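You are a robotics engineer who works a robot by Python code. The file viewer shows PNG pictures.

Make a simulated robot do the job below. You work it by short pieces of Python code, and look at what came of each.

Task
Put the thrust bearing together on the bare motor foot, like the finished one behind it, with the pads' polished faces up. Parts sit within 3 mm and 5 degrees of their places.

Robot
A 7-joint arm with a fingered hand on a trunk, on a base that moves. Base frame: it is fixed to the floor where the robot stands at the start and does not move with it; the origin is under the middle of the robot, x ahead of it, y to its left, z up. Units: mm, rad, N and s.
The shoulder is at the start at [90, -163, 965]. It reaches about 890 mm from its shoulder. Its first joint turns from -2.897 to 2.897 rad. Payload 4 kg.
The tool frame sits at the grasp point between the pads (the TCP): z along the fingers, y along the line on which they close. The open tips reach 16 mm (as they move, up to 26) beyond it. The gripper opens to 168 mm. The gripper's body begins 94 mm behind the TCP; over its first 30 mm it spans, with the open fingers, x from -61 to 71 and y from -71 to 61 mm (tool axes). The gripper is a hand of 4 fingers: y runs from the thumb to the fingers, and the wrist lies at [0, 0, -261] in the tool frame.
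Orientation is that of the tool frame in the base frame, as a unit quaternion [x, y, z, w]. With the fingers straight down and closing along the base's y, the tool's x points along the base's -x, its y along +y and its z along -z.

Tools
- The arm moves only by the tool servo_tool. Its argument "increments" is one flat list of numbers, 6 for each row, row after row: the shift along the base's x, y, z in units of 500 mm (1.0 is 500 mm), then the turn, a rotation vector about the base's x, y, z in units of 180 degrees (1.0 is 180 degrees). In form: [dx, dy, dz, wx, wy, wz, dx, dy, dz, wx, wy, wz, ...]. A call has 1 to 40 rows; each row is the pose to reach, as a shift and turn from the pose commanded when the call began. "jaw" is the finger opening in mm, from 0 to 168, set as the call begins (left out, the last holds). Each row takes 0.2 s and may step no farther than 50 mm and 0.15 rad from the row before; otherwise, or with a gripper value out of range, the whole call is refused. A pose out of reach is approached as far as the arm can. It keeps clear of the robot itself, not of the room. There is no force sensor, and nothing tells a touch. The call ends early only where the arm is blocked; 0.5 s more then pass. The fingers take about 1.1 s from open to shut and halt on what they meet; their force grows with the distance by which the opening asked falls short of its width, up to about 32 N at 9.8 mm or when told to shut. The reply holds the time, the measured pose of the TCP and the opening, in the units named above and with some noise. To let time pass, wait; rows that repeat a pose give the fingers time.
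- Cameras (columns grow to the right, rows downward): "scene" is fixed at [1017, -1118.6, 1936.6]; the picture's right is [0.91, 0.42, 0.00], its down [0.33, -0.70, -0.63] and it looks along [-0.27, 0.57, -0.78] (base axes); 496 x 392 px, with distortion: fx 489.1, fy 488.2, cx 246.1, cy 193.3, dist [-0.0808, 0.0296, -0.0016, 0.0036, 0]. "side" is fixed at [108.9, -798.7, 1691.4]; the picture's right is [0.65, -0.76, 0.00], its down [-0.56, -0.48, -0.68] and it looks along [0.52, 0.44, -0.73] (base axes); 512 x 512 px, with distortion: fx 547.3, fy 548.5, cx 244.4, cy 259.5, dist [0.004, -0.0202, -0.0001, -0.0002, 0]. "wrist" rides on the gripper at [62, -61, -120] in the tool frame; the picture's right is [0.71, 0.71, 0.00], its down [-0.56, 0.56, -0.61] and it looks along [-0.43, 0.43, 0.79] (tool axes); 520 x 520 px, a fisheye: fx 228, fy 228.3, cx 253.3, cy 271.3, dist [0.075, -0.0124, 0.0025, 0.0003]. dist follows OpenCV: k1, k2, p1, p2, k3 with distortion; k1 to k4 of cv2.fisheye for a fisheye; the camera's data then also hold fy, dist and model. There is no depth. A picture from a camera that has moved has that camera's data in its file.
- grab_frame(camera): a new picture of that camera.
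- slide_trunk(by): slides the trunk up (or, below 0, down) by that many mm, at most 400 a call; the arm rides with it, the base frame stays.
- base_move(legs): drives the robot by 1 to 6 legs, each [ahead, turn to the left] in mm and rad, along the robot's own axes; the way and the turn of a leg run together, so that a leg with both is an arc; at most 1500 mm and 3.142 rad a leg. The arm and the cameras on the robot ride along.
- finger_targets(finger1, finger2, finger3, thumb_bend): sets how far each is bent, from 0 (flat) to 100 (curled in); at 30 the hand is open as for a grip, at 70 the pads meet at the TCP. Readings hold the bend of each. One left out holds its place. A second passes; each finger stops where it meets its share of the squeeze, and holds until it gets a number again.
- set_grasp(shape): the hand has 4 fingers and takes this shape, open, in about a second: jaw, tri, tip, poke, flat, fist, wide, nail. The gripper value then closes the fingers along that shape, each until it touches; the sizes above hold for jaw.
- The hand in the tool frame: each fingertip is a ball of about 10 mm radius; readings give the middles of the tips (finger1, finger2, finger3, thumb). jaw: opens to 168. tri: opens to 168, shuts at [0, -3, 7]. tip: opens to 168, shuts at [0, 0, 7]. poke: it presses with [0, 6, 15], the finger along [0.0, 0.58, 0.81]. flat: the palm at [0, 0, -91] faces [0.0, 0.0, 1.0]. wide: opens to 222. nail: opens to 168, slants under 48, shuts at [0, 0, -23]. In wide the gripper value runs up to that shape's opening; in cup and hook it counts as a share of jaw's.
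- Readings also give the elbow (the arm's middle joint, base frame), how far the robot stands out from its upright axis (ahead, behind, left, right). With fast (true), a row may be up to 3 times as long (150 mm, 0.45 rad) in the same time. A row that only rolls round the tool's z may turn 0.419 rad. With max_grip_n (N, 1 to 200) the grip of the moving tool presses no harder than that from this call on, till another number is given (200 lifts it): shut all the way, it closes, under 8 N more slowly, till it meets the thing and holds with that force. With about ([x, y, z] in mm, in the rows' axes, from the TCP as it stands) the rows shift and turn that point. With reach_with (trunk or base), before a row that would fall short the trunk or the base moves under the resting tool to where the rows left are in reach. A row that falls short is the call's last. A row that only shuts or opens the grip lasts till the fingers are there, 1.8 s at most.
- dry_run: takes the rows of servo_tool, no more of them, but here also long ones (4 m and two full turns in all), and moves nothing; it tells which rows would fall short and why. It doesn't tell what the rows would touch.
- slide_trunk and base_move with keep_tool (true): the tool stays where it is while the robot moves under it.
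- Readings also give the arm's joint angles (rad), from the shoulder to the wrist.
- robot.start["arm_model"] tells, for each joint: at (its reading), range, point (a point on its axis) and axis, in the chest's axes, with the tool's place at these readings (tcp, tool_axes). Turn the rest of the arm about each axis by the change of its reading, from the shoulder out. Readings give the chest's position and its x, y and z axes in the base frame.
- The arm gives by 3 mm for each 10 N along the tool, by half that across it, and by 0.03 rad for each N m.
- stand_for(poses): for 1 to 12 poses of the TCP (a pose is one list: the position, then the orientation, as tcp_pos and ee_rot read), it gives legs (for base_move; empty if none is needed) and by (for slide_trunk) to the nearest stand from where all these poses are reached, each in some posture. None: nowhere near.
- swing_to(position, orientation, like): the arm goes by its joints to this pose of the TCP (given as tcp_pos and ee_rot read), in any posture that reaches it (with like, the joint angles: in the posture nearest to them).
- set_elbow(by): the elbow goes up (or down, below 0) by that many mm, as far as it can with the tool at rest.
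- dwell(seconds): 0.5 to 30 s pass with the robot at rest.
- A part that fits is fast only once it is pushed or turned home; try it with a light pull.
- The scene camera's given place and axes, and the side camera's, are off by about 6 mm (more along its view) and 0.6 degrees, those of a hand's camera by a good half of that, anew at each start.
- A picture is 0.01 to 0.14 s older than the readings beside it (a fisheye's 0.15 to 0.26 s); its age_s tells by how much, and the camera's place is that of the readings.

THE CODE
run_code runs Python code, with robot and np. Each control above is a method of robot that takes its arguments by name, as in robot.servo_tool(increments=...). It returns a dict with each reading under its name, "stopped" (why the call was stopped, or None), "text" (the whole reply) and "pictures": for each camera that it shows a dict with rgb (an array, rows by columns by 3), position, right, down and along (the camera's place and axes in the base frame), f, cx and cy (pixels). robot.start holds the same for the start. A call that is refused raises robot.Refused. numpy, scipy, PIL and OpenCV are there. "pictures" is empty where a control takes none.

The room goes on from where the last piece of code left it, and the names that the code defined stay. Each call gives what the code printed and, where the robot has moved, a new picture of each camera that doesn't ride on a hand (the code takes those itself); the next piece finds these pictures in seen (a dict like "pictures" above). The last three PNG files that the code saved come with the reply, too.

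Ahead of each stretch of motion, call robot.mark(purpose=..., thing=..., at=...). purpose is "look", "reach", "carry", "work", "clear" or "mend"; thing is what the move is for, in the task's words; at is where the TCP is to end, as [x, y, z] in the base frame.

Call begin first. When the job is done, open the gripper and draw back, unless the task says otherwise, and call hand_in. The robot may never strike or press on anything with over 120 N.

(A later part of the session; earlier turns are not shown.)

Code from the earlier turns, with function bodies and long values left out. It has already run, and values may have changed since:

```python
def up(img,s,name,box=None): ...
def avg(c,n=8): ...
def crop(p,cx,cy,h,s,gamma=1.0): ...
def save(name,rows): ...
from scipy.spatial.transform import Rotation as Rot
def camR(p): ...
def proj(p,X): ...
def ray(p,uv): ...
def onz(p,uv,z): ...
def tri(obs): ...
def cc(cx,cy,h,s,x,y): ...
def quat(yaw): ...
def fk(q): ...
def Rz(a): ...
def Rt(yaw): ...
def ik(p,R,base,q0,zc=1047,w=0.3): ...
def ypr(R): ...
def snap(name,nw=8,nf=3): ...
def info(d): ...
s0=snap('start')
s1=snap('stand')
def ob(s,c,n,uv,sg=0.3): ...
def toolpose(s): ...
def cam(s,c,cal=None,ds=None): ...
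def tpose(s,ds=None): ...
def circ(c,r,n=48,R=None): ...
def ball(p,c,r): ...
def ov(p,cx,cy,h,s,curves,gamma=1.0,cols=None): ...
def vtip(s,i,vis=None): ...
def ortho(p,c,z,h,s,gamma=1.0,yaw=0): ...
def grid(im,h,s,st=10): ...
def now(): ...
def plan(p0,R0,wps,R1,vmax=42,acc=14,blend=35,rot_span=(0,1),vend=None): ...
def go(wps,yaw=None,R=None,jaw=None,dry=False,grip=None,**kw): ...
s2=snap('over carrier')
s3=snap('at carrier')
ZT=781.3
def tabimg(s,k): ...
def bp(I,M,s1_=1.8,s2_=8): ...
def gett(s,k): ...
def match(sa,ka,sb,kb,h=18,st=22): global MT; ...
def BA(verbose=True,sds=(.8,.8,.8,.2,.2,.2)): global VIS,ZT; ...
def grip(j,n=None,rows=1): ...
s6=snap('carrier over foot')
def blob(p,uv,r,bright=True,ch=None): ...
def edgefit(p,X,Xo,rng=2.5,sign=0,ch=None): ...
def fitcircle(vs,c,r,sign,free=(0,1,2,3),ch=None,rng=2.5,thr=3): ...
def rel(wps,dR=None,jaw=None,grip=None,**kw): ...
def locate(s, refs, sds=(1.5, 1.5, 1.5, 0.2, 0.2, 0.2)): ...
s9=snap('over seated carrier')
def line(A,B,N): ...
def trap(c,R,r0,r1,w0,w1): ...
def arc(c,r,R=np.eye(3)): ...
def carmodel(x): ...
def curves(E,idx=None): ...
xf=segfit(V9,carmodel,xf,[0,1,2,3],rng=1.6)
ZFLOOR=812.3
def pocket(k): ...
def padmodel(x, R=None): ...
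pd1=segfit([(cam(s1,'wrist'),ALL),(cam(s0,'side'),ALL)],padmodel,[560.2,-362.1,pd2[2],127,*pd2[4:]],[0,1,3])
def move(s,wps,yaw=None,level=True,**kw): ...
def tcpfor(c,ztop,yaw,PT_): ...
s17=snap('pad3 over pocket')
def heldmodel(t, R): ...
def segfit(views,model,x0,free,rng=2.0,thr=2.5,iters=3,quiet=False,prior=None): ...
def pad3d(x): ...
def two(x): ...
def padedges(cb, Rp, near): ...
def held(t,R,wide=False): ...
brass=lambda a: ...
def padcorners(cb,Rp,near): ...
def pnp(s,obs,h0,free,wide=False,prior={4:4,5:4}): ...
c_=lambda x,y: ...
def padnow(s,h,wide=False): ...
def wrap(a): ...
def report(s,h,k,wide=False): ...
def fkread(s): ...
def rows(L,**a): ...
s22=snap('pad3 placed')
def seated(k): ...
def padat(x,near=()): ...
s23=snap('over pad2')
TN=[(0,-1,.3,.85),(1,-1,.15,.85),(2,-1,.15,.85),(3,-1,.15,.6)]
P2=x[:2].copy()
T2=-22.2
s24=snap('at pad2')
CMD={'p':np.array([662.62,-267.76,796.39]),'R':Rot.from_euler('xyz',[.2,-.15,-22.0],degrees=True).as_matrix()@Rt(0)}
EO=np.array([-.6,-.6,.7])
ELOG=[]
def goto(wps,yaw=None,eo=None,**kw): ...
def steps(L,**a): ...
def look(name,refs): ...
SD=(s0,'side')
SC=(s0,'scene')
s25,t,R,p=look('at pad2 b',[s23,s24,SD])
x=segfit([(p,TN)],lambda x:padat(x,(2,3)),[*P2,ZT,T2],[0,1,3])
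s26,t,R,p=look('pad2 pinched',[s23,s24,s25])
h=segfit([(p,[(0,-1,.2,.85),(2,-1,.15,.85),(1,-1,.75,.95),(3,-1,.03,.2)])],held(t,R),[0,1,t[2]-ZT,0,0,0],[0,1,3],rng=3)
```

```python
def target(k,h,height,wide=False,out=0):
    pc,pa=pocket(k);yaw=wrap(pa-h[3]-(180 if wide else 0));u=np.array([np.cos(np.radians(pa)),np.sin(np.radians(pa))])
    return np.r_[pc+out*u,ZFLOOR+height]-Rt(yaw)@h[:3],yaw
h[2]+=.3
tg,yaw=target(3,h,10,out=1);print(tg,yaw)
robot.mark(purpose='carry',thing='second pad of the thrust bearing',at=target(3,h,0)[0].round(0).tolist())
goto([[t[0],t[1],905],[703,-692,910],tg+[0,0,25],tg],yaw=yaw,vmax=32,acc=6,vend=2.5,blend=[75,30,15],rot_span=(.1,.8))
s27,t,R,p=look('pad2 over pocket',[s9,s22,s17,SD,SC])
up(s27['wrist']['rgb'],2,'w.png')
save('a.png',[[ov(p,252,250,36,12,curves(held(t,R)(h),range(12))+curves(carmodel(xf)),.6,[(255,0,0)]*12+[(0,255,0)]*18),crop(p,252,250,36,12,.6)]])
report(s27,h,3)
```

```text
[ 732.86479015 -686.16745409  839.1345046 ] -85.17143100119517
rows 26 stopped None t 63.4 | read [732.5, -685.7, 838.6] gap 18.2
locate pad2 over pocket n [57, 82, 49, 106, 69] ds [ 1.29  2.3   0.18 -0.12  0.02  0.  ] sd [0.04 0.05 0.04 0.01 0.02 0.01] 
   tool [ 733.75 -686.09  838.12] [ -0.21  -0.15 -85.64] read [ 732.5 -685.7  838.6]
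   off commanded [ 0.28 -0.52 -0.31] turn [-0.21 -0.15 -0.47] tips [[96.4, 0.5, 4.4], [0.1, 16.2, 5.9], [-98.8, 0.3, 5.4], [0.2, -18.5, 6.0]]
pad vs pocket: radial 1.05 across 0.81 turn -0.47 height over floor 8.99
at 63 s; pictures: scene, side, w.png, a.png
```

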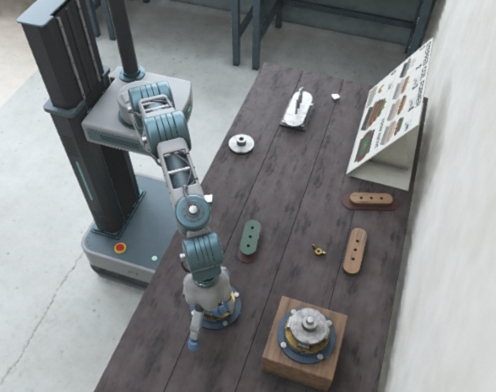

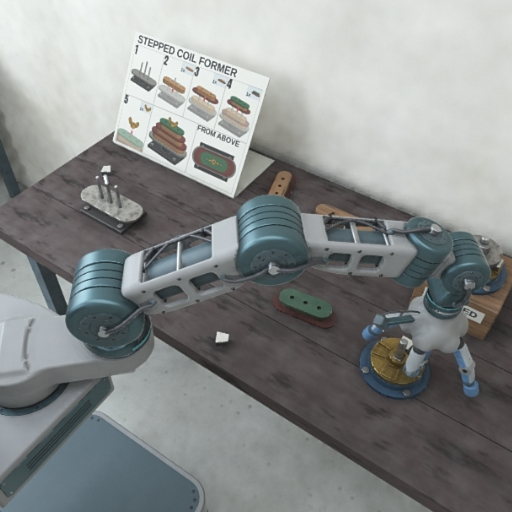

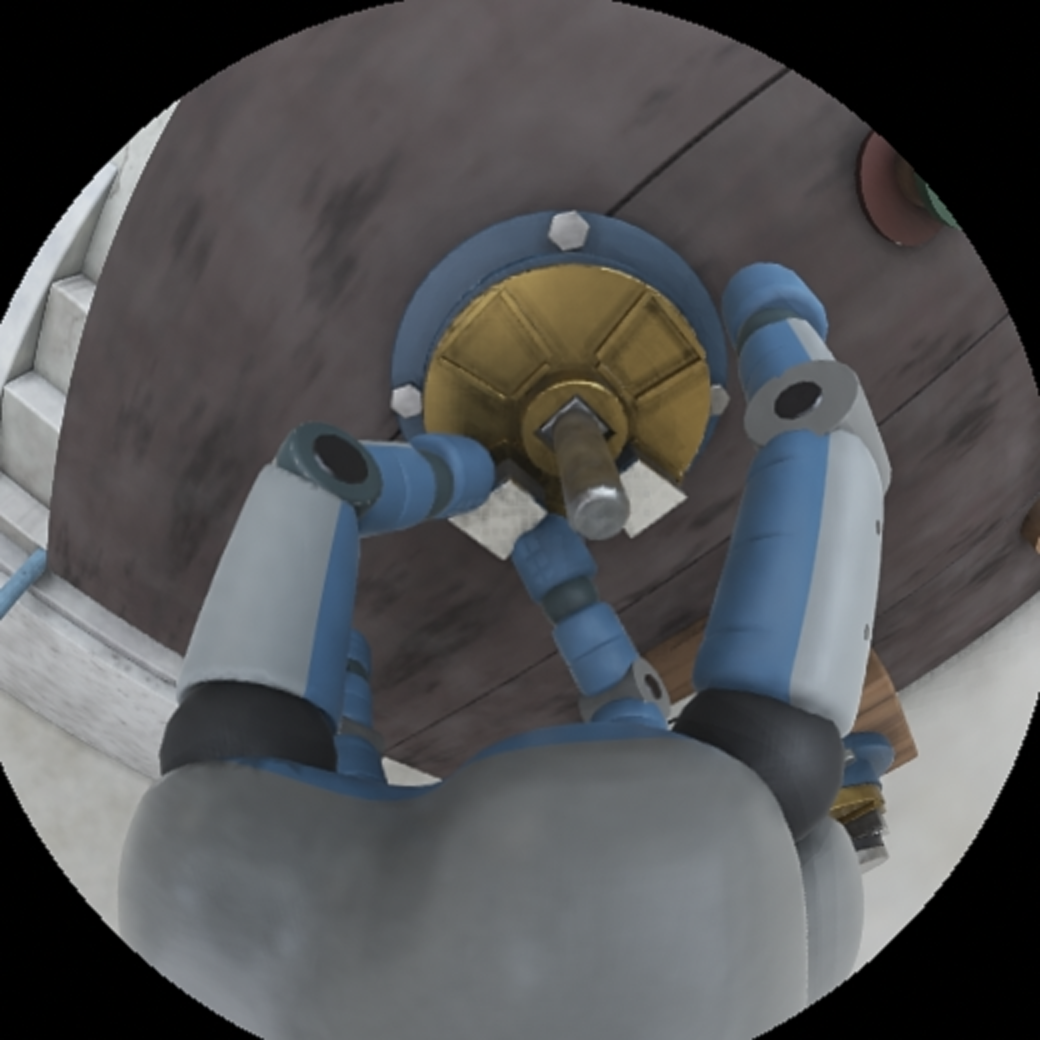

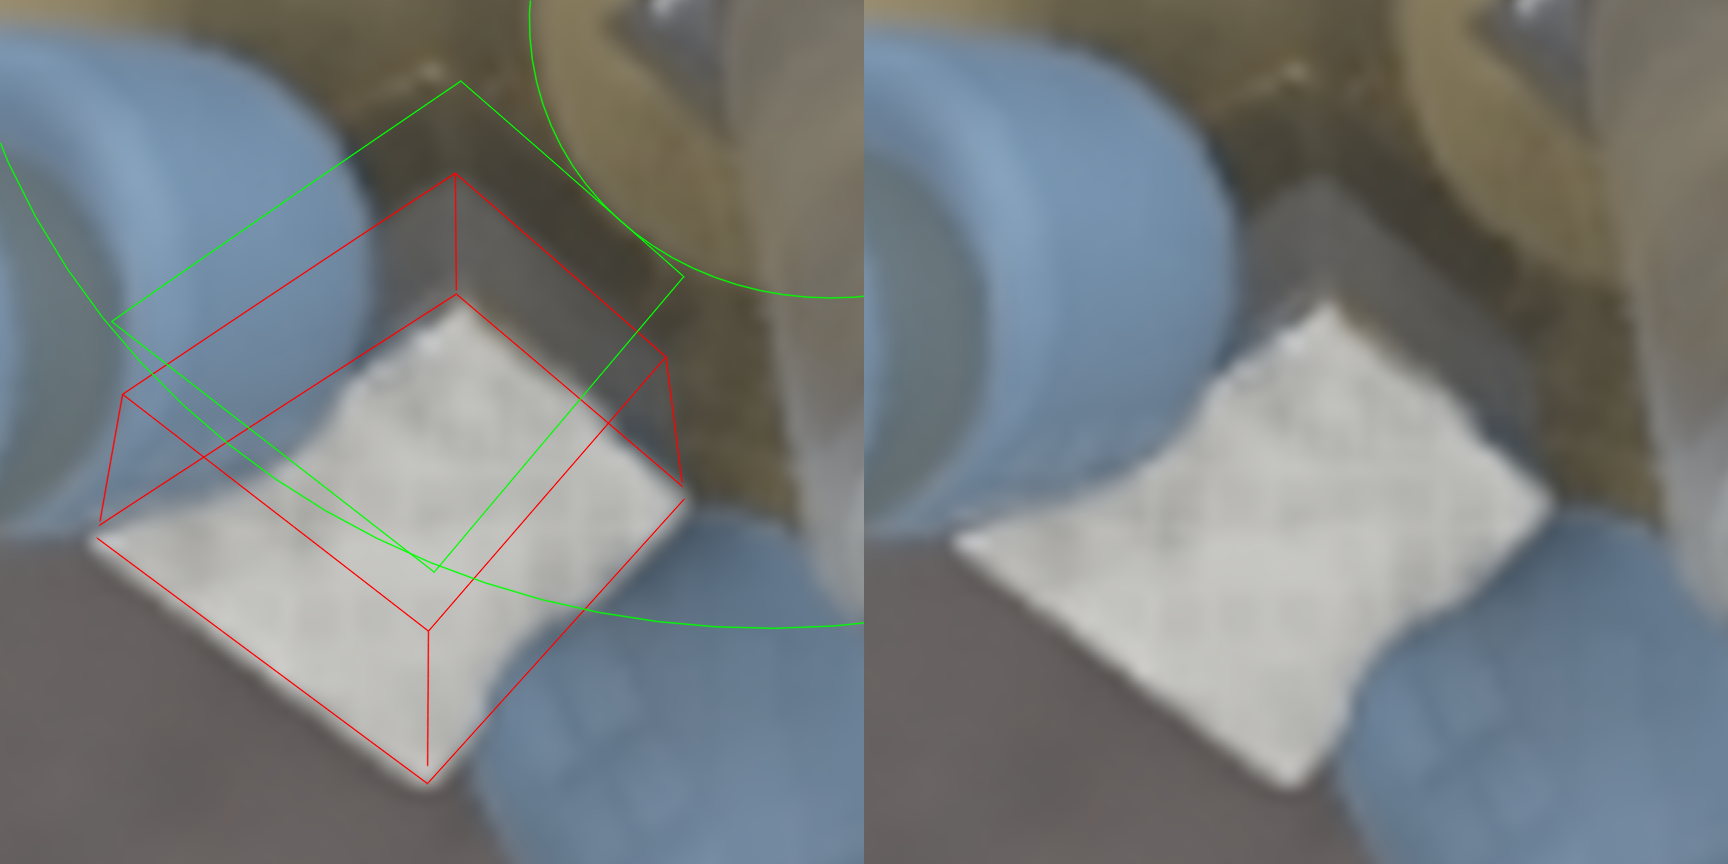

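```python
h[2]=16.6;h[0]-=.1
EO=np.array([0.1,-.45,.3])
tg,yaw=target(3,h,5.2)
goto([tg+[0,0,2],tg],yaw=yaw+.3,vmax=1.5,acc=1.5,blend=1)
s28,t,R,p=look('pad2 at rim',[s9,s22,s27,SD])
save('a.png',[[ov(p,252,250,36,12,curves(held(t,R)(h),range(12))+curves(carmodel(xf)),.6,[(255,0,0)]*12+[(0,255,0)]*18),crop(p,252,250,36,12,.6)]])
d,dy=report(s28,h,3)
```

```text
rows 4 stopped None t 64.5 | read [733.0, -684.9, 834.2] gap 18.2
locate pad2 at rim n [59, 83, 138, 108] ds [ 2.28  1.35  0.71 -0.25 -0.08  0.02] sd [0.03 0.04 0.03 0.01 0.01 0.01] 
   tool [ 733.04 -684.54  834.54] [ -0.15  -0.21 -85.15] read [ 733.  -684.9  834.2]
   off commanded [0.38 0.08 0.74] turn [-0.15 -0.21 -0.28] tips [[96.4, 0.5, 4.4], [-0.1, 15.7, 5.8], [-98.8, 0.3, 5.4], [0.2, -18.5, 6.0]]
pad vs pocket: radial -0.44 across 0.28 turn 0.02 height over floor 5.64
at 65 s; pictures: scene, side, a.png
```

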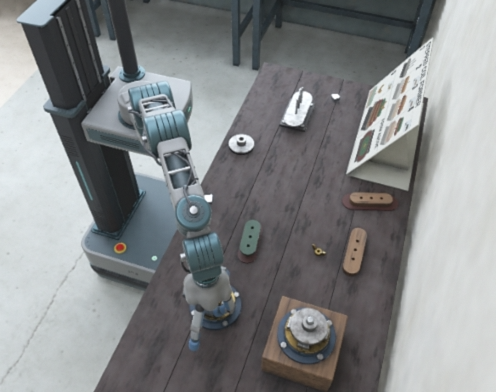

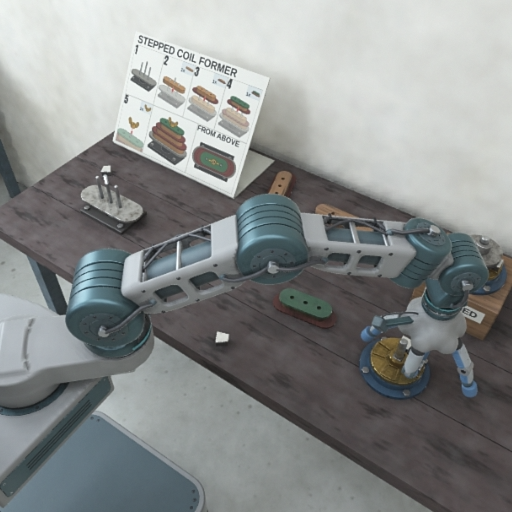

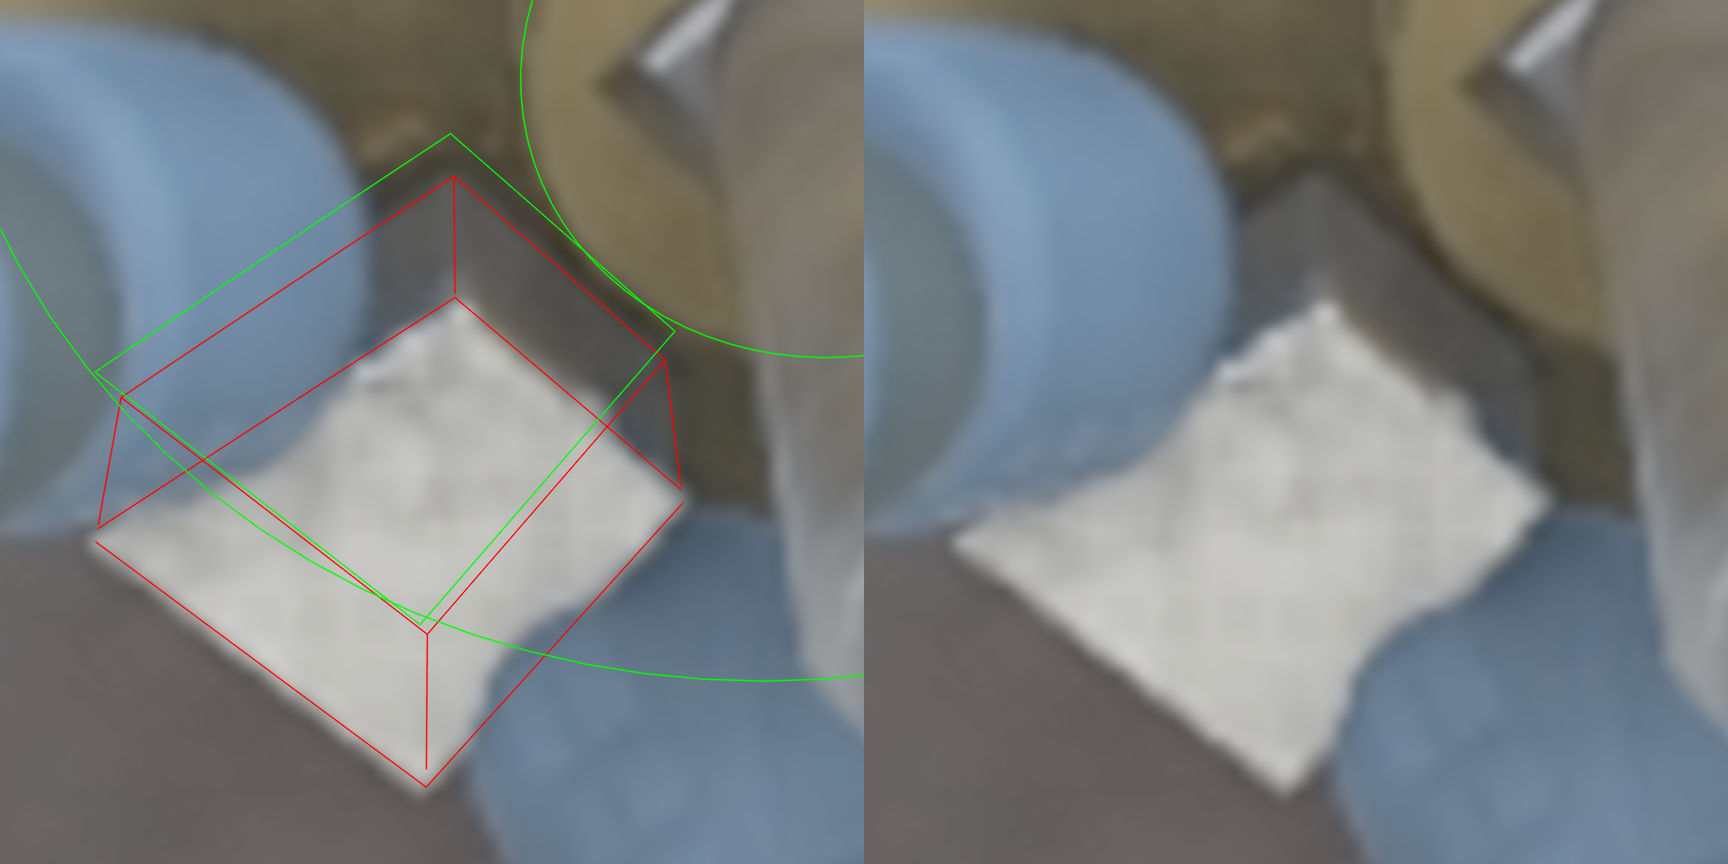

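```python
e=d[:2]*.4
steps([[*e,-1],[*e,-2.3],[*e,-3.4],[*e,-4.2]])
s29,t,R,p=look('pad2 in',[s9,s22,s27,SD])
save('a.png',[[ov(p,252,250,36,12,curves(held(t,R)(h),range(12))+curves(carmodel(xf)),.6,[(255,0,0)]*12+[(0,255,0)]*18),crop(p,252,250,36,12,.6)]])
d,dy=report(s29,h,3)
```

```text
rows 4 stopped None t 65.6 | read [732.1, -685.6, 830.8] gap 18.2 [[96.4, 0.5, 4.4], [-0.1, 15.7, 5.8], [-98.8, 0.3, 5.4], [0.2, -18.5, 6.0]]
locate pad2 in n [58, 73, 128, 100] ds [ 1.43  0.76  1.27 -0.05 -0.16  0.01] sd [0.03 0.04 0.03 0.01 0.01 0.01] 
   tool [ 733.48 -684.87  829.95] [ -0.17  -0.18 -85.15] read [ 732.1 -685.6  830.8]
   off commanded [ 0.91 -0.07  0.35] turn [-0.17 -0.18 -0.28] tips [[96.4, 0.5, 4.4], [-0.1, 15.7, 5.8], [-98.8, 0.3, 5.4], [0.2, -18.5, 6.0]]
pad vs pocket: radial -0.08 across 0.68 turn 0.02 height over floor 1.06
at 66 s; pictures: scene, side, a.png
```

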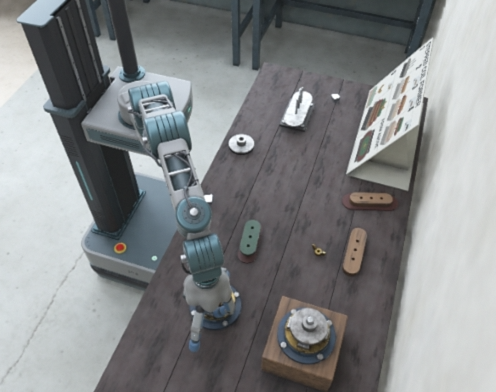

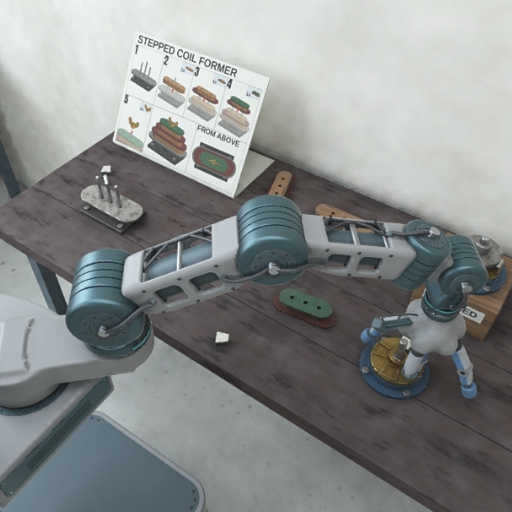

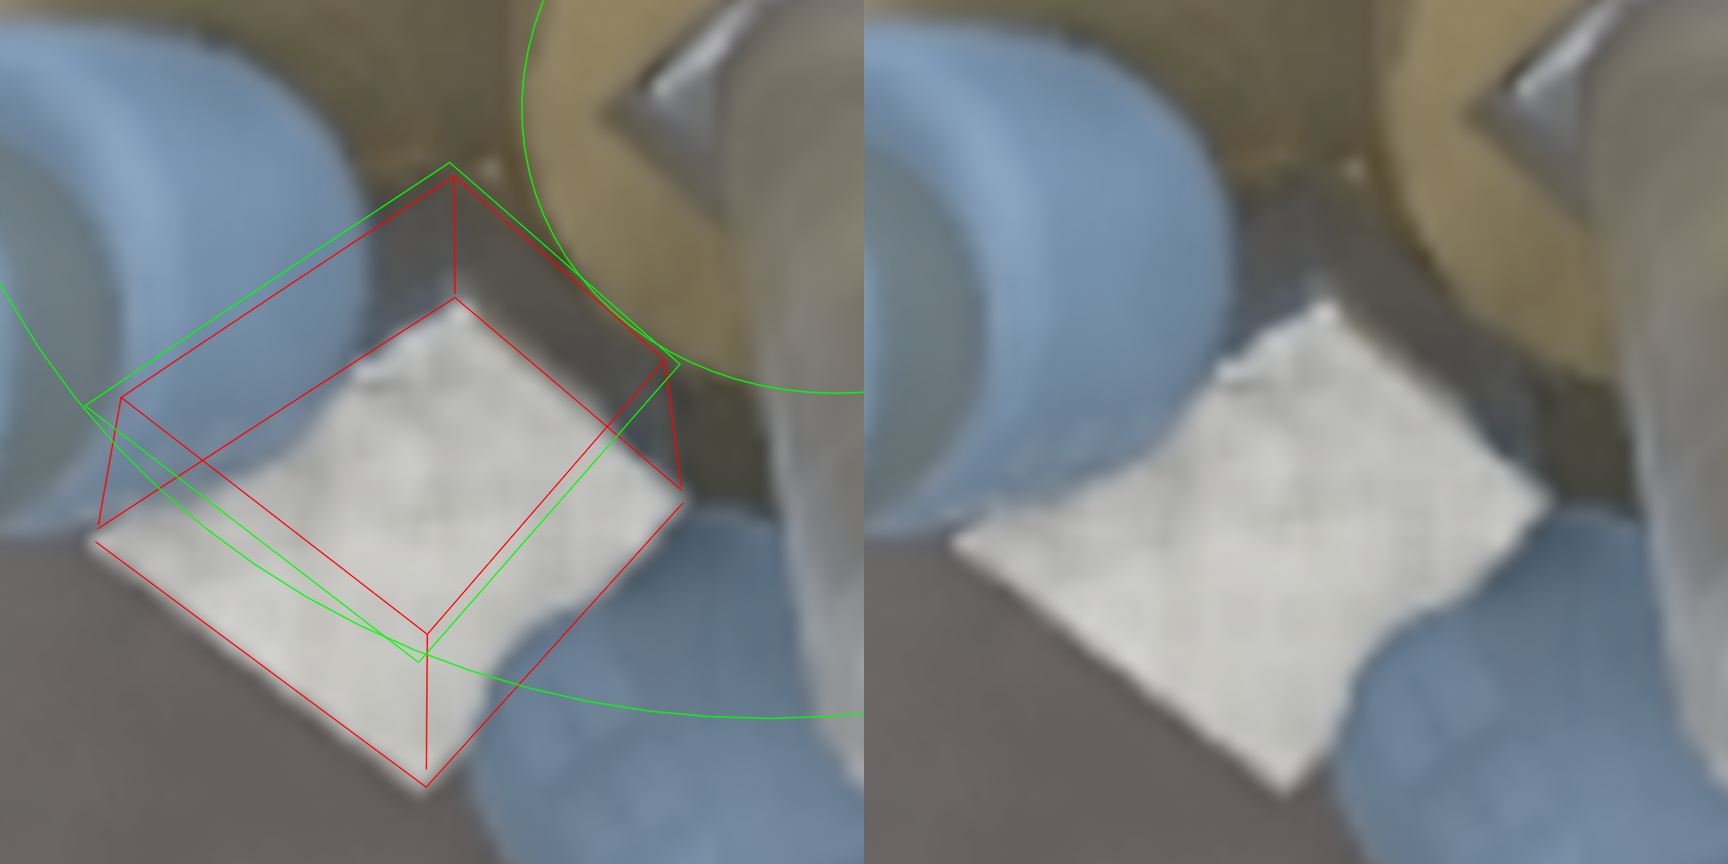

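```python
robot.mark(purpose='clear',thing='second pad of the thrust bearing',at=[733,-685,900])
grip(38)
P1=pd1[:2].copy();T1=pd1[3]
robot.mark(purpose='reach',thing='third pad of the thrust bearing',at=[560,-363,800])
EO=np.array([-.5,-.4,.2])
r=goto([[t[0],t[1],925],[*P1,885],[*P1,800]],yaw=T1-180,vmax=38,acc=9,vend=3,blend=[40,55],rot_span=(.15,.8))
if r:
    s30,t,R,p=look('at pad1',[s1,s2,s23,s6,SD]);info(s30)
    up(s30['wrist']['rgb'],2,'w.png')
    TW=[(0,-1,.15,.85),(1,-1,.15,.7),(2,-1,.15,.85),(3,-1,.15,.85)]
    x=segfit([(p,TW)],lambda x:padat(x,(0,1)),[*P1,ZT,T1],[0,1,3],rng=3);print('pad in tool',R.T@(x[:3]-t))
    save('a.png',[[ov(p,252,255,50,8,curves(padat(x,(0,1)),range(8)),.7)]])
```

```text
grip None 66.9 [731.9, -685.7, 831.1] gap 39.3 [[121.5, -0.6, -10.6], [0.5, 28.0, 6.8], [-122.1, 0.4, -10.9], [-0.7, -28.7, 5.8]] [7.0, 61.0, 6.0, 60.0]
rows 22 stopped None t 72.0 | read [561.2, -360.7, 802.1] gap 39.3
locate at pad1 n [48, 11, 21, 59] ds [ 0.86  2.07 -0.73  0.04  0.   -0.15] sd [0.07 0.15 0.1  0.02 0.06 0.02] 
   tool [ 561.61 -362.81  800.72] [-1.500e-01  1.000e-02 -5.409e+01] read [ 561.2 -360.7  802.1]
   off commanded [ 0.77 -0.53  0.92] turn [-0.15  0.01 -0.43] tips [[123.6, -0.9, -13.4], [0.5, 28.0, 6.8], [-123.6, 0.2, -11.9], [-0.7, -28.7, 5.8]]
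at pad1 pos [ 561.2 -360.7  802.1] rpy [ -0.2   -0.1  -54.26] gap 39.3 cam in tool [  58.4  -64.2 -119.4] 
 ft [[123.6, -0.9, -13.4], [0.5, 28.0, 6.8], [-123.6, 0.2, -11.9], [-0.7, -28.7, 5.8]] bend [5.0, 61.0, 5.0, 60.0] 
 q [-0.009, 1.002, 0.147, 2.527, 0.003, 0.469, -1.51] base [184.8, -207.3, 0.113] chest [187.9, -207.0, 1047.8]
fit [ 560.59 -362.33  782.25  123.79] res [(0, 25, 0.01), (1, 18, 0.0), (2, 16, -0.11), (3, 24, 0.09)]
pad in tool [ 0.98393089 -0.49979926 18.47023677]
at 72 s; pictures: scene, side, w.png, a.png
```

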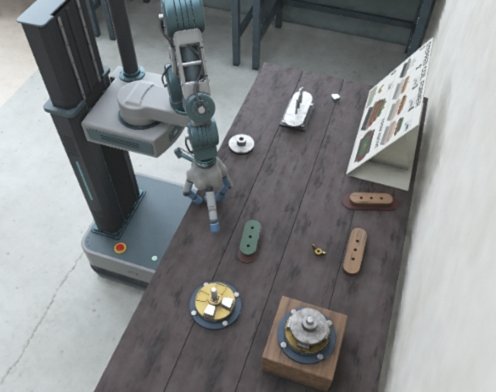

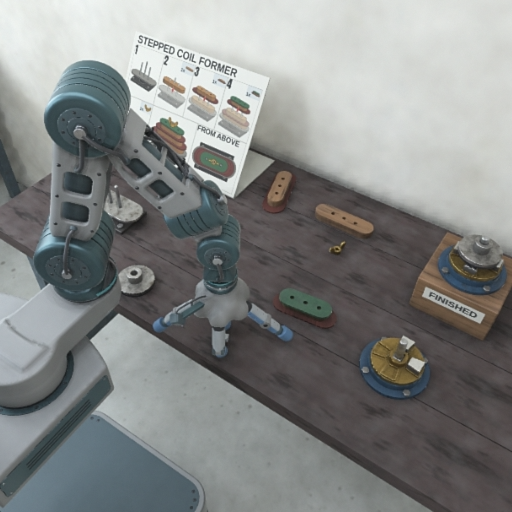

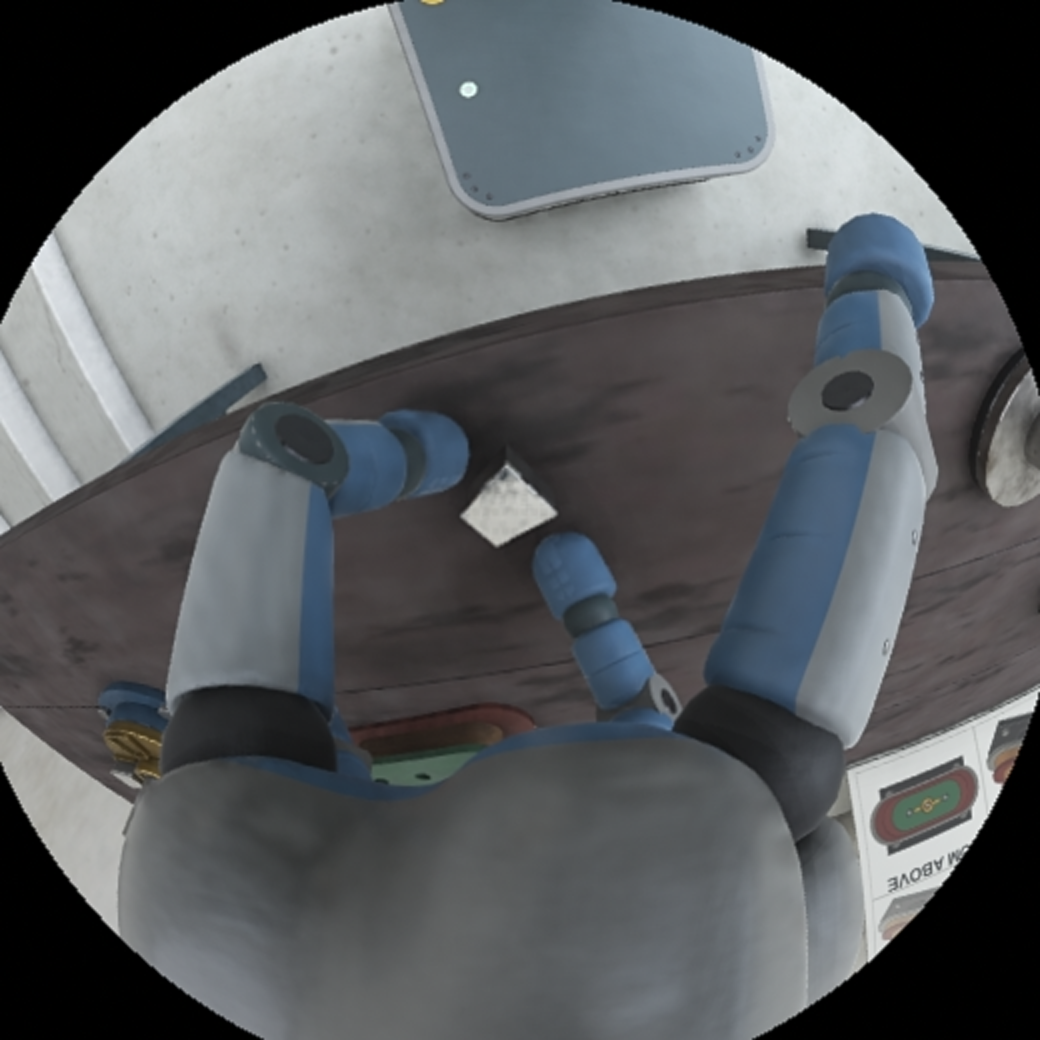

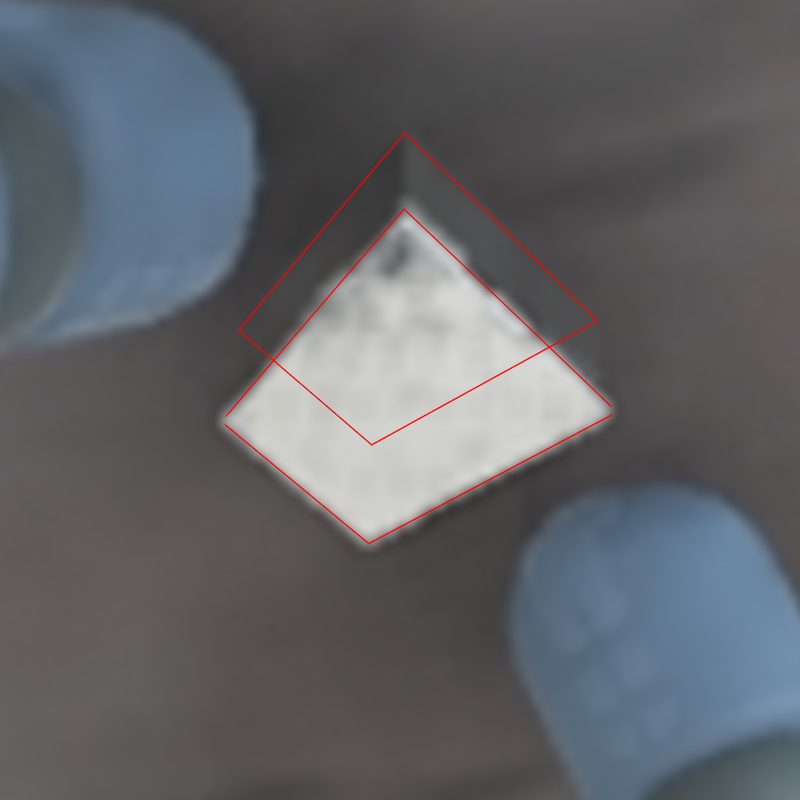

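```python
grip(0,10)
s31,t,R,p=look('pad1 pinched',[s30,s1,SD])
HW=[(0,-1,.15,.85),(2,-1,.2,.85),(3,-1,.75,.95),(1,-1,.03,.2)]
h=segfit([(p,HW)],held(t,R,True),[1,0,t[2]-ZT,-1,0,0],[0,1,3],rng=3)
save('a.png',[[ov(p,254,252,32,12,curves(held(t,R,True)(h),range(12)),.6),crop(p,254,252,32,12,.6)]])
```

```text
grip None 73.8 [561.3, -360.9, 801.9] gap 18.6 [[113.8, 0.0, -5.8], [-0.9, 15.9, 5.3], [-115.5, 0.0, -6.1], [0.1, -17.9, 5.7]] [14.0, 67.0, 13.0, 65.0]
locate pad1 pinched n [68, 57, 67] ds [ 0.9   2.08 -0.61  0.01  0.   -0.14] sd [0.05 0.11 0.06 0.01 0.04 0.01] 
   tool [ 561.72 -363.01  800.72] [ -0.17  -0.   -54.1 ] read [ 561.3 -360.9  801.9]
   off commanded [ 0.87 -0.73  0.92] turn [-0.17 -0.   -0.43] tips [[113.8, 0.0, -5.8], [-0.9, 15.9, 5.3], [-115.5, 0.0, -6.1], [0.1, -17.9, 5.7]]
fit [ 1.2  -1.23 18.47 -2.46  0.    0.  ] res [(0, 25, -0.06), (2, 15, -0.33), (3, 6, 0.36), (1, 6, 0.13)]
at 74 s; pictures: scene, side, a.png
```

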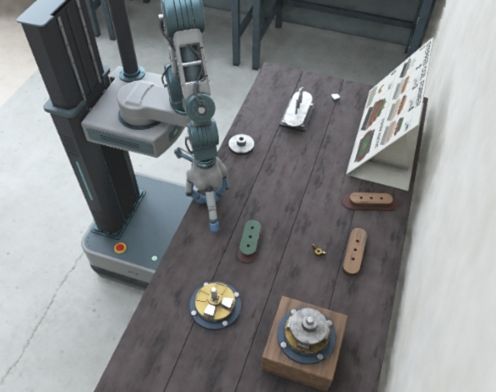

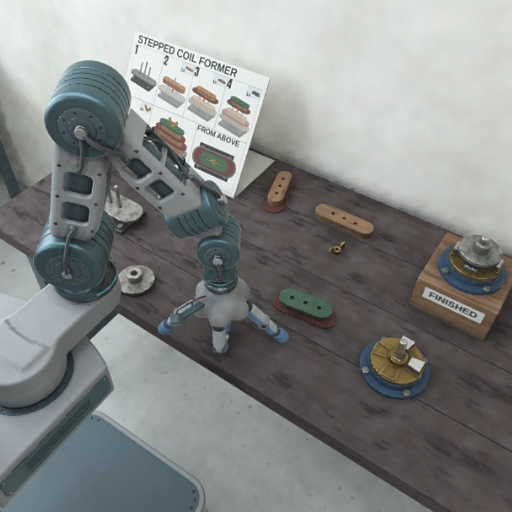

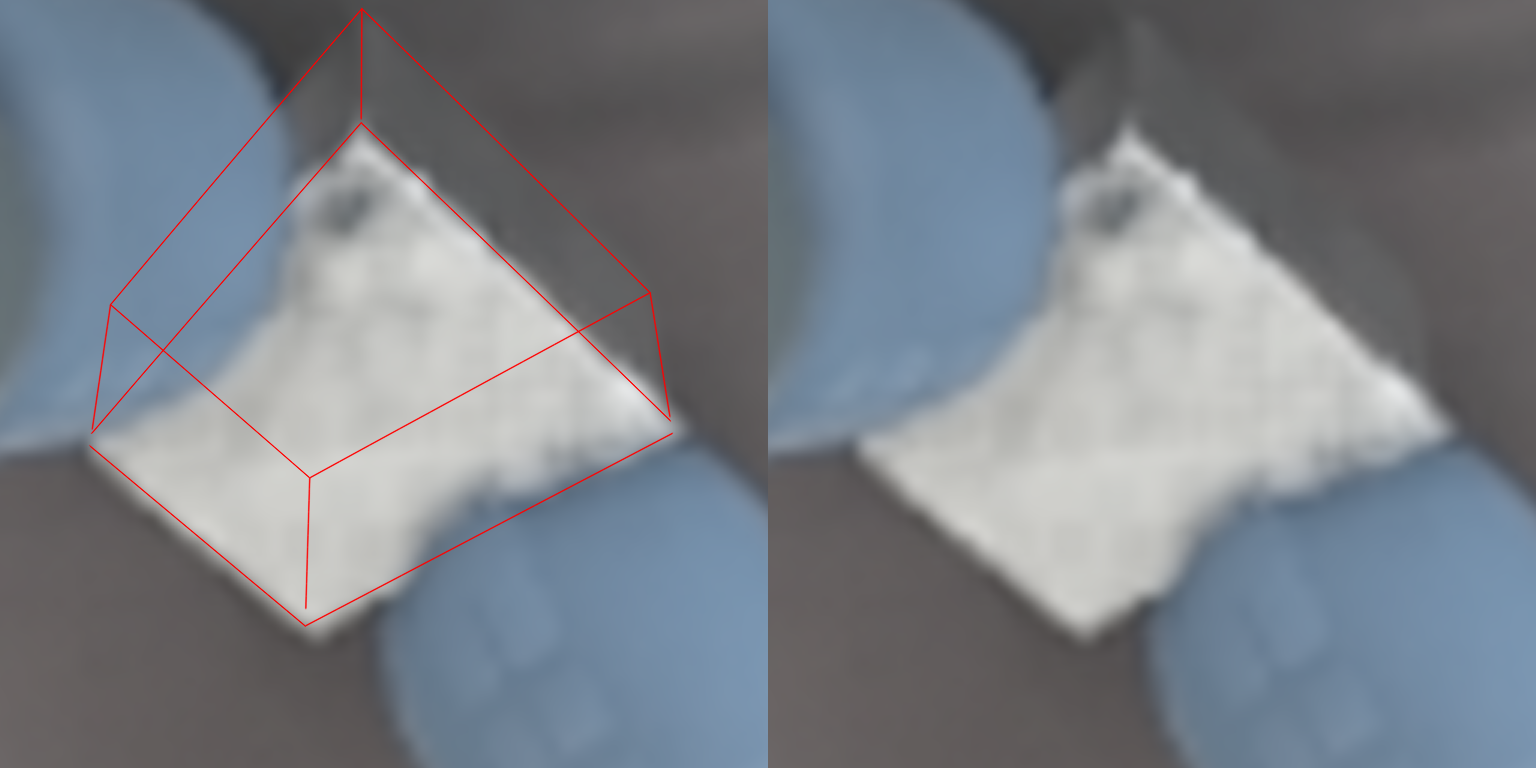

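```python
h[1]+=.15
EO=np.array([0.3,-.35,.3])
tg,yaw=target(1,h,8.5,True,out=.5);print(tg,yaw)
robot.mark(purpose='carry',thing='third pad of the thrust bearing',at=target(1,h,0,True)[0].round(0).tolist())
goto([[t[0],t[1],905],[tg[0],tg[1],910],tg],yaw=yaw+.3,vmax=32,acc=6,vend=2,blend=[75,38],rot_span=(.1,.8))
s32,t,R,p=look('pad1 over pocket',[s9,s22,s27,SD,SC])
up(s32['wrist']['rgb'],2,'w.png')
def show(p,t,R,h,wide): save('a.png',[[ov(p,254,246,36,12,curves(held(t,R,wide)(h),range(12))+curves(carmodel(xf)),.6,[(255,0,0)]*12+[(0,255,0)]*18),crop(p,254,246,36,12,.6)]])
show(p,t,R,h,True)
report(s32,h,1,True)
segfit([(p,HW)],held(t,R,True),h,[0,1,3],rng=2)
```

```text
[ 727.57758358 -620.83608703  839.27034522] -82.13679024156451
rows 24 stopped None t 79.0 | read [727.7, -620.8, 840.1] gap 18.5
locate pad1 over pocket n [83, 50, 76, 106, 71] ds [-0.46  1.79  0.85 -0.08 -0.14 -0.04] sd [0.04 0.05 0.04 0.01 0.02 0.01] 
   tool [ 727.75 -620.1   840.05] [-1.000e-02 -3.300e-01 -8.194e+01] read [ 727.7 -620.8  840.1]
   off commanded [0.47 0.38 1.08] turn [-0.01 -0.33 -0.1 ] tips [[97.5, -0.3, 5.5], [-0.9, 15.9, 5.3], [-98.7, 0.5, 4.9], [0.1, -17.9, 5.7]]
pad vs pocket: radial 1.11 across -0.24 turn 0.20 height over floor 9.27
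fit [ 1.07 -0.47 18.47 -1.28  0.    0.  ] res [(0, 25, 0.03), (2, 15, 0.06), (3, 4, 0.64), (1, 6, 0.09)]
at 79 s; pictures: scene, side, w.png, a.png
```

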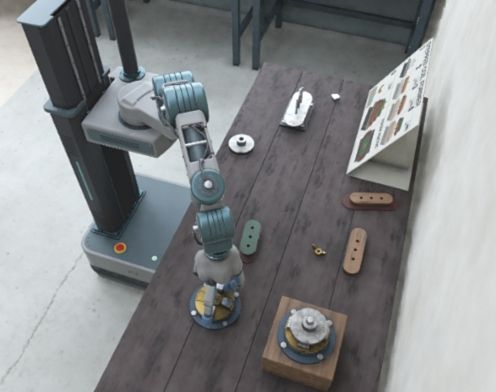

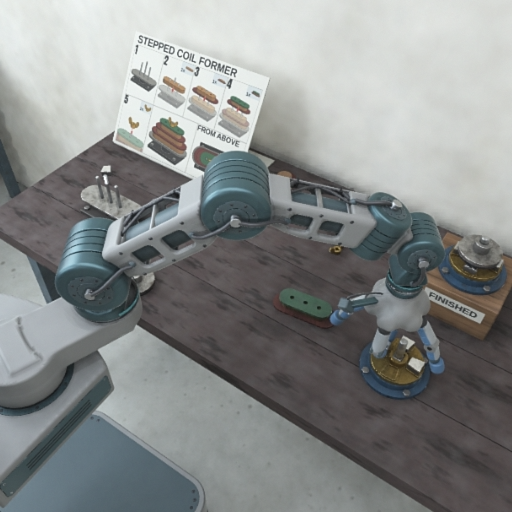

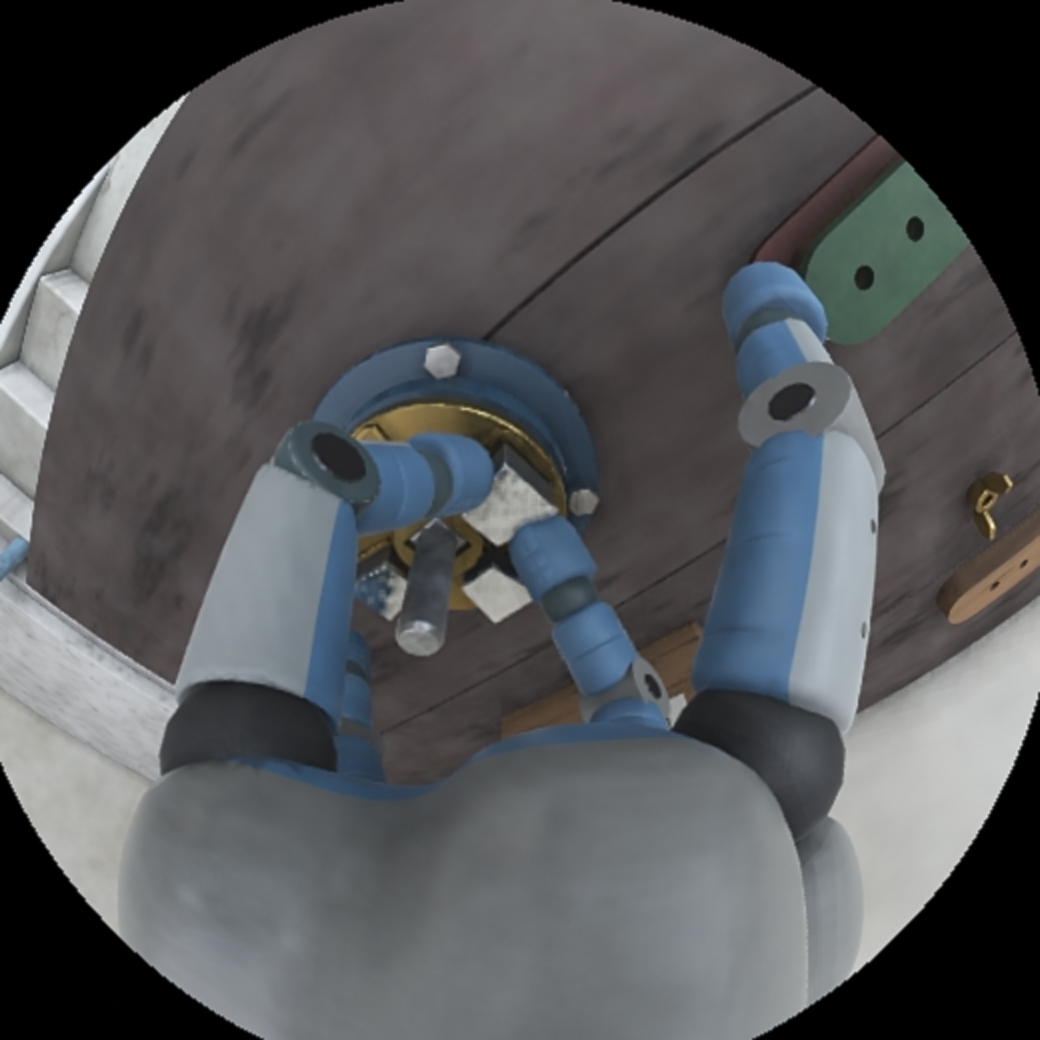

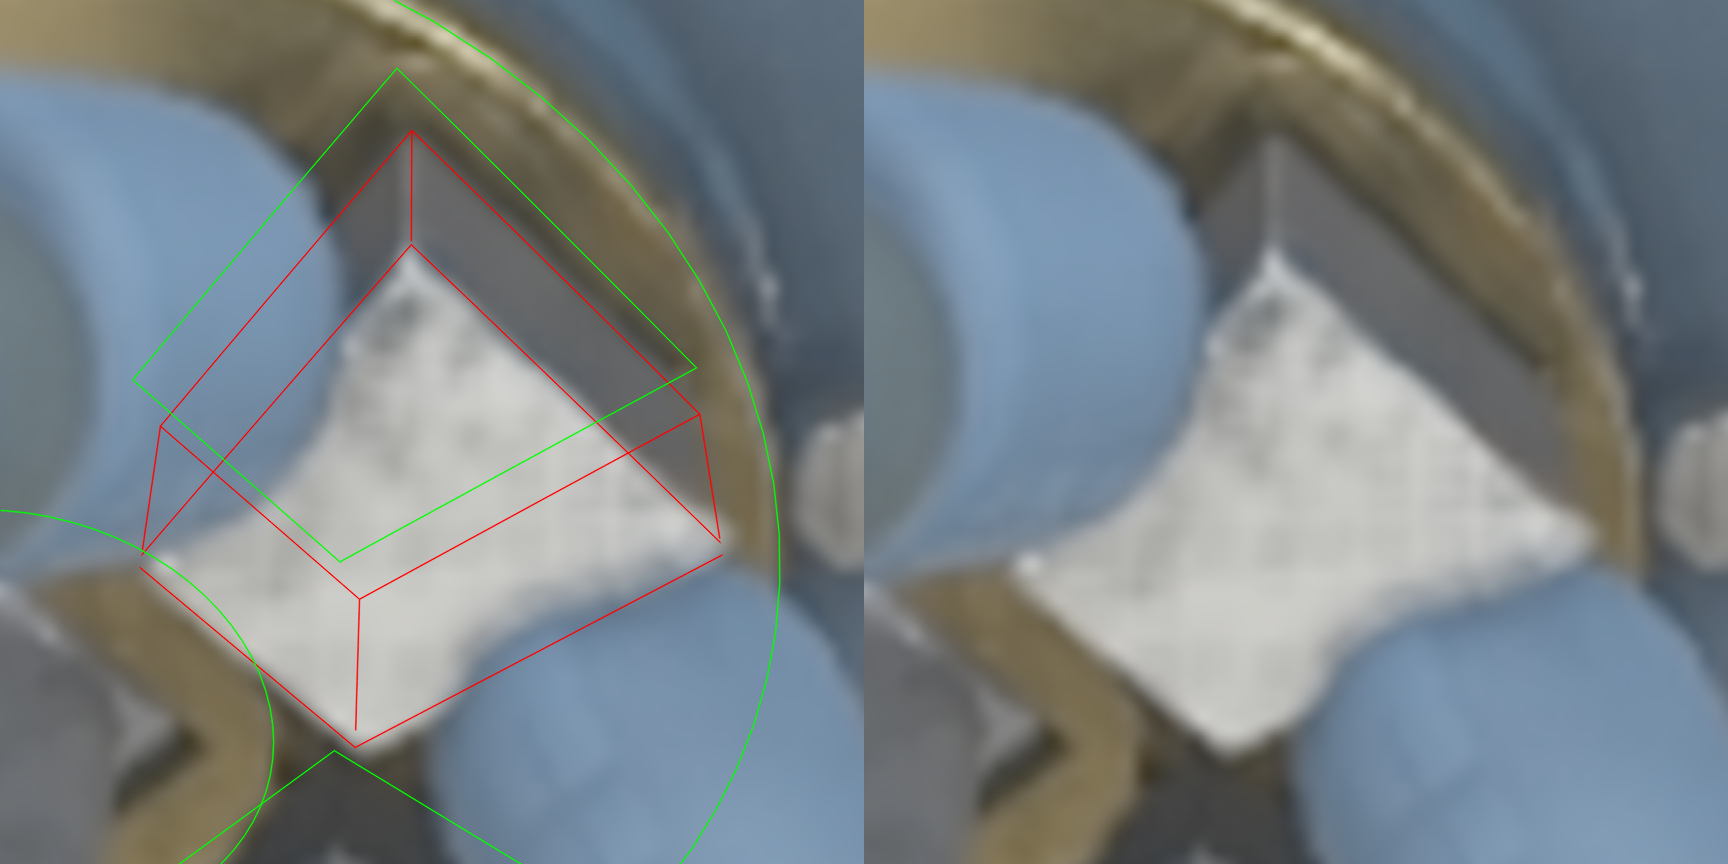

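```python
h=np.array([1.15,-.85,18.5,-1.5,0,0])
EO=np.array([0.4,0.,.6])
tg,yaw=target(1,h,5.2,True)
goto([tg+[0,0,2],tg],yaw=yaw+.1,vmax=1.5,acc=1.5,blend=1)
s33,t,R,p=look('pad1 at rim',[s9,s32,s27,SD])
show(p,t,R,h,True)
d,dy=report(s33,h,1,True)
```

```text
rows 3 stopped None t 80.1 | read [726.3, -621.5, 836.4] gap 18.5
locate pad1 at rim n [78, 127, 79, 101] ds [ 1.98  0.93  1.77 -0.18 -0.18 -0.  ] sd [0.03 0.05 0.03 0.01 0.01 0.01] 
   tool [ 727.01 -622.08  836.43] [-6.000e-02 -2.700e-01 -8.326e+01] read [ 726.3 -621.5  836.4]
   off commanded [ 0.03 -0.75  1.03] turn [-0.06 -0.27 -0.26] tips [[97.5, -0.3, 5.5], [-0.9, 15.9, 5.3], [-98.7, 0.5, 4.9], [0.1, -17.9, 5.7]]
pad vs pocket: radial -0.79 across 0.45 turn -0.16 height over floor 5.62
at 80 s; pictures: scene, side, a.png
```

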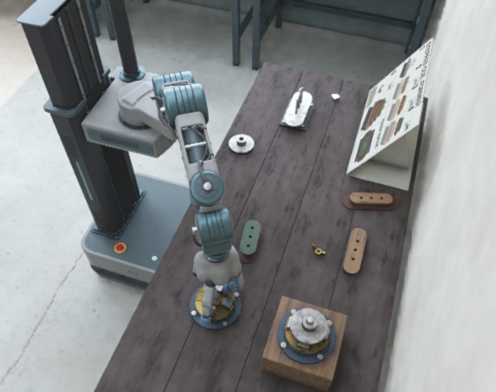

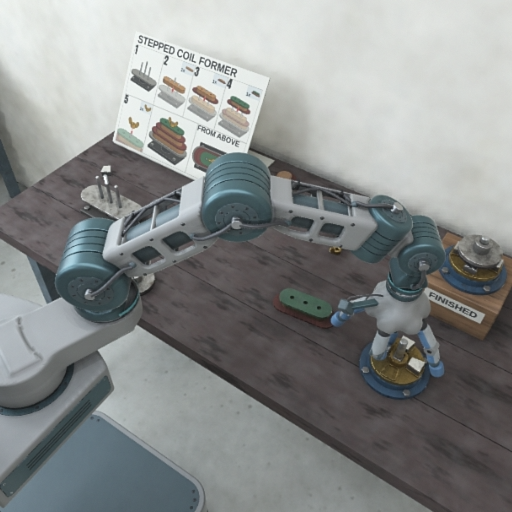

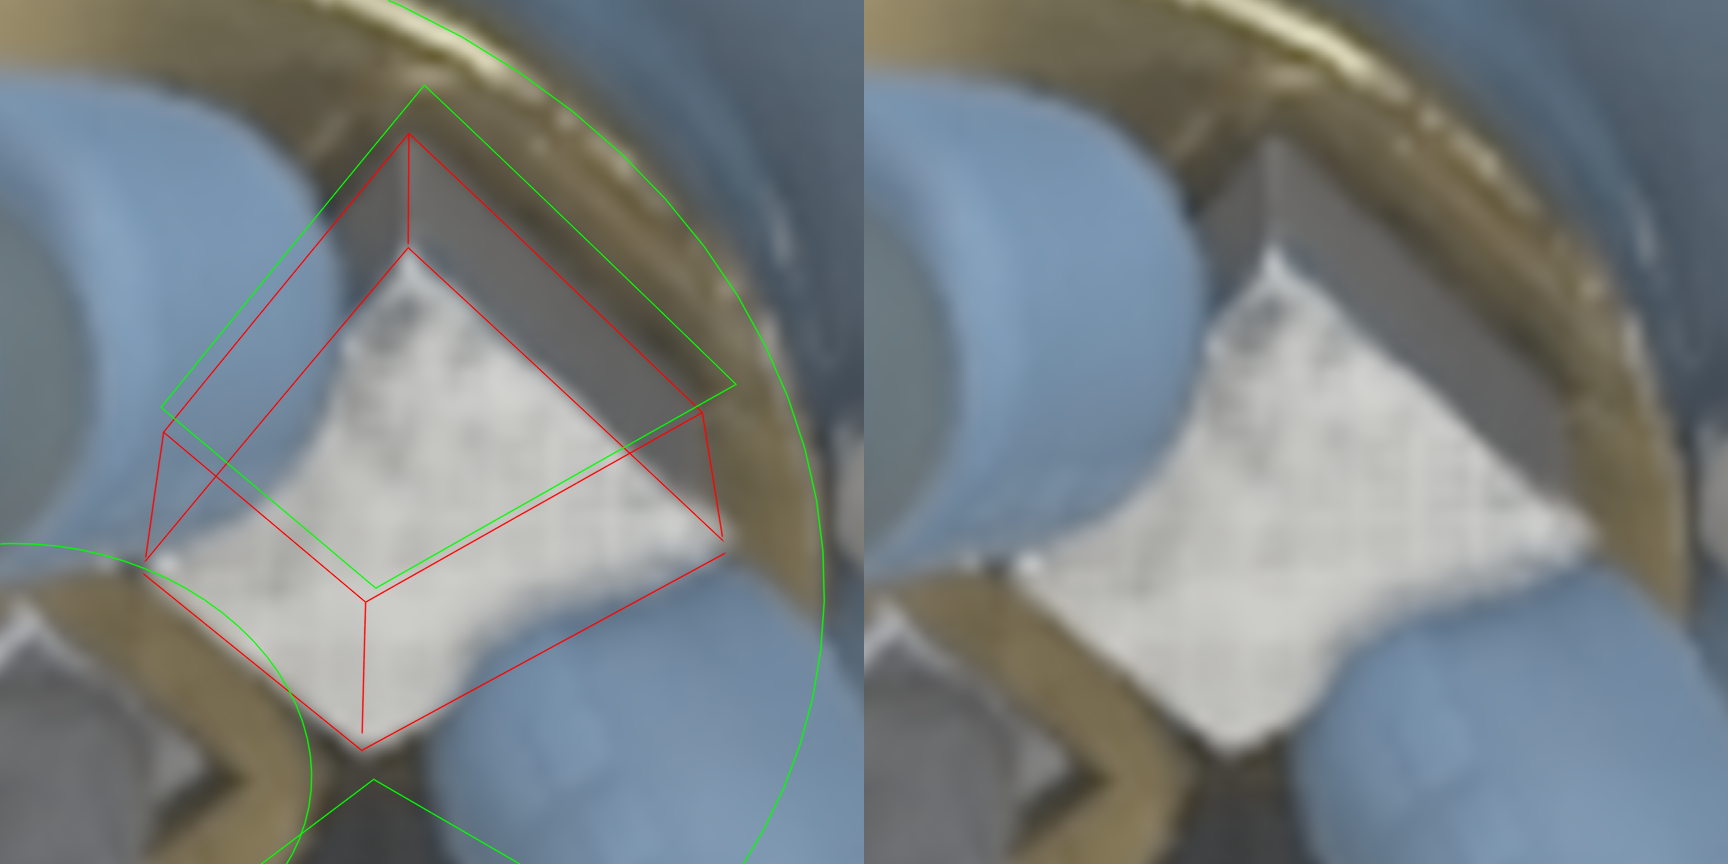

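```python
e=d[:2]*.55
steps([[*e,-.5],[*e,-1.8],[*e,-3.2],[*e,-4.4]])
s34,t,R,p=look('pad1 in',[s9,s32,s27,SD])
show(p,t,R,h,True)
d,dy=report(s34,h,1,True)
```

```text
rows 4 stopped None t 81.3 | read [724.6, -621.3, 831.5] gap 18.5 [[97.5, -0.3, 5.5], [-0.9, 15.9, 5.3], [-98.7, 0.5, 4.9], [0.1, -17.9, 5.7]]
locate pad1 in n [78, 127, 78, 105] ds [ 1.27  0.96  1.03 -0.09 -0.01 -0.05] sd [0.03 0.04 0.03 0.01 0.01 0.01] 
   tool [ 726.61 -620.78  832.23] [-3.000e-02 -3.000e-01 -8.321e+01] read [ 724.6 -621.3  831.5]
   off commanded [-0.57  0.1   1.23] turn [-0.03 -0.3  -0.21] tips [[97.5, -0.3, 5.5], [-0.9, 15.9, 5.3], [-98.7, 0.5, 4.9], [0.1, -17.9, 5.7]]
pad vs pocket: radial 0.53 across 0.72 turn -0.11 height over floor 1.43
at 81 s; pictures: scene, side, a.png
```

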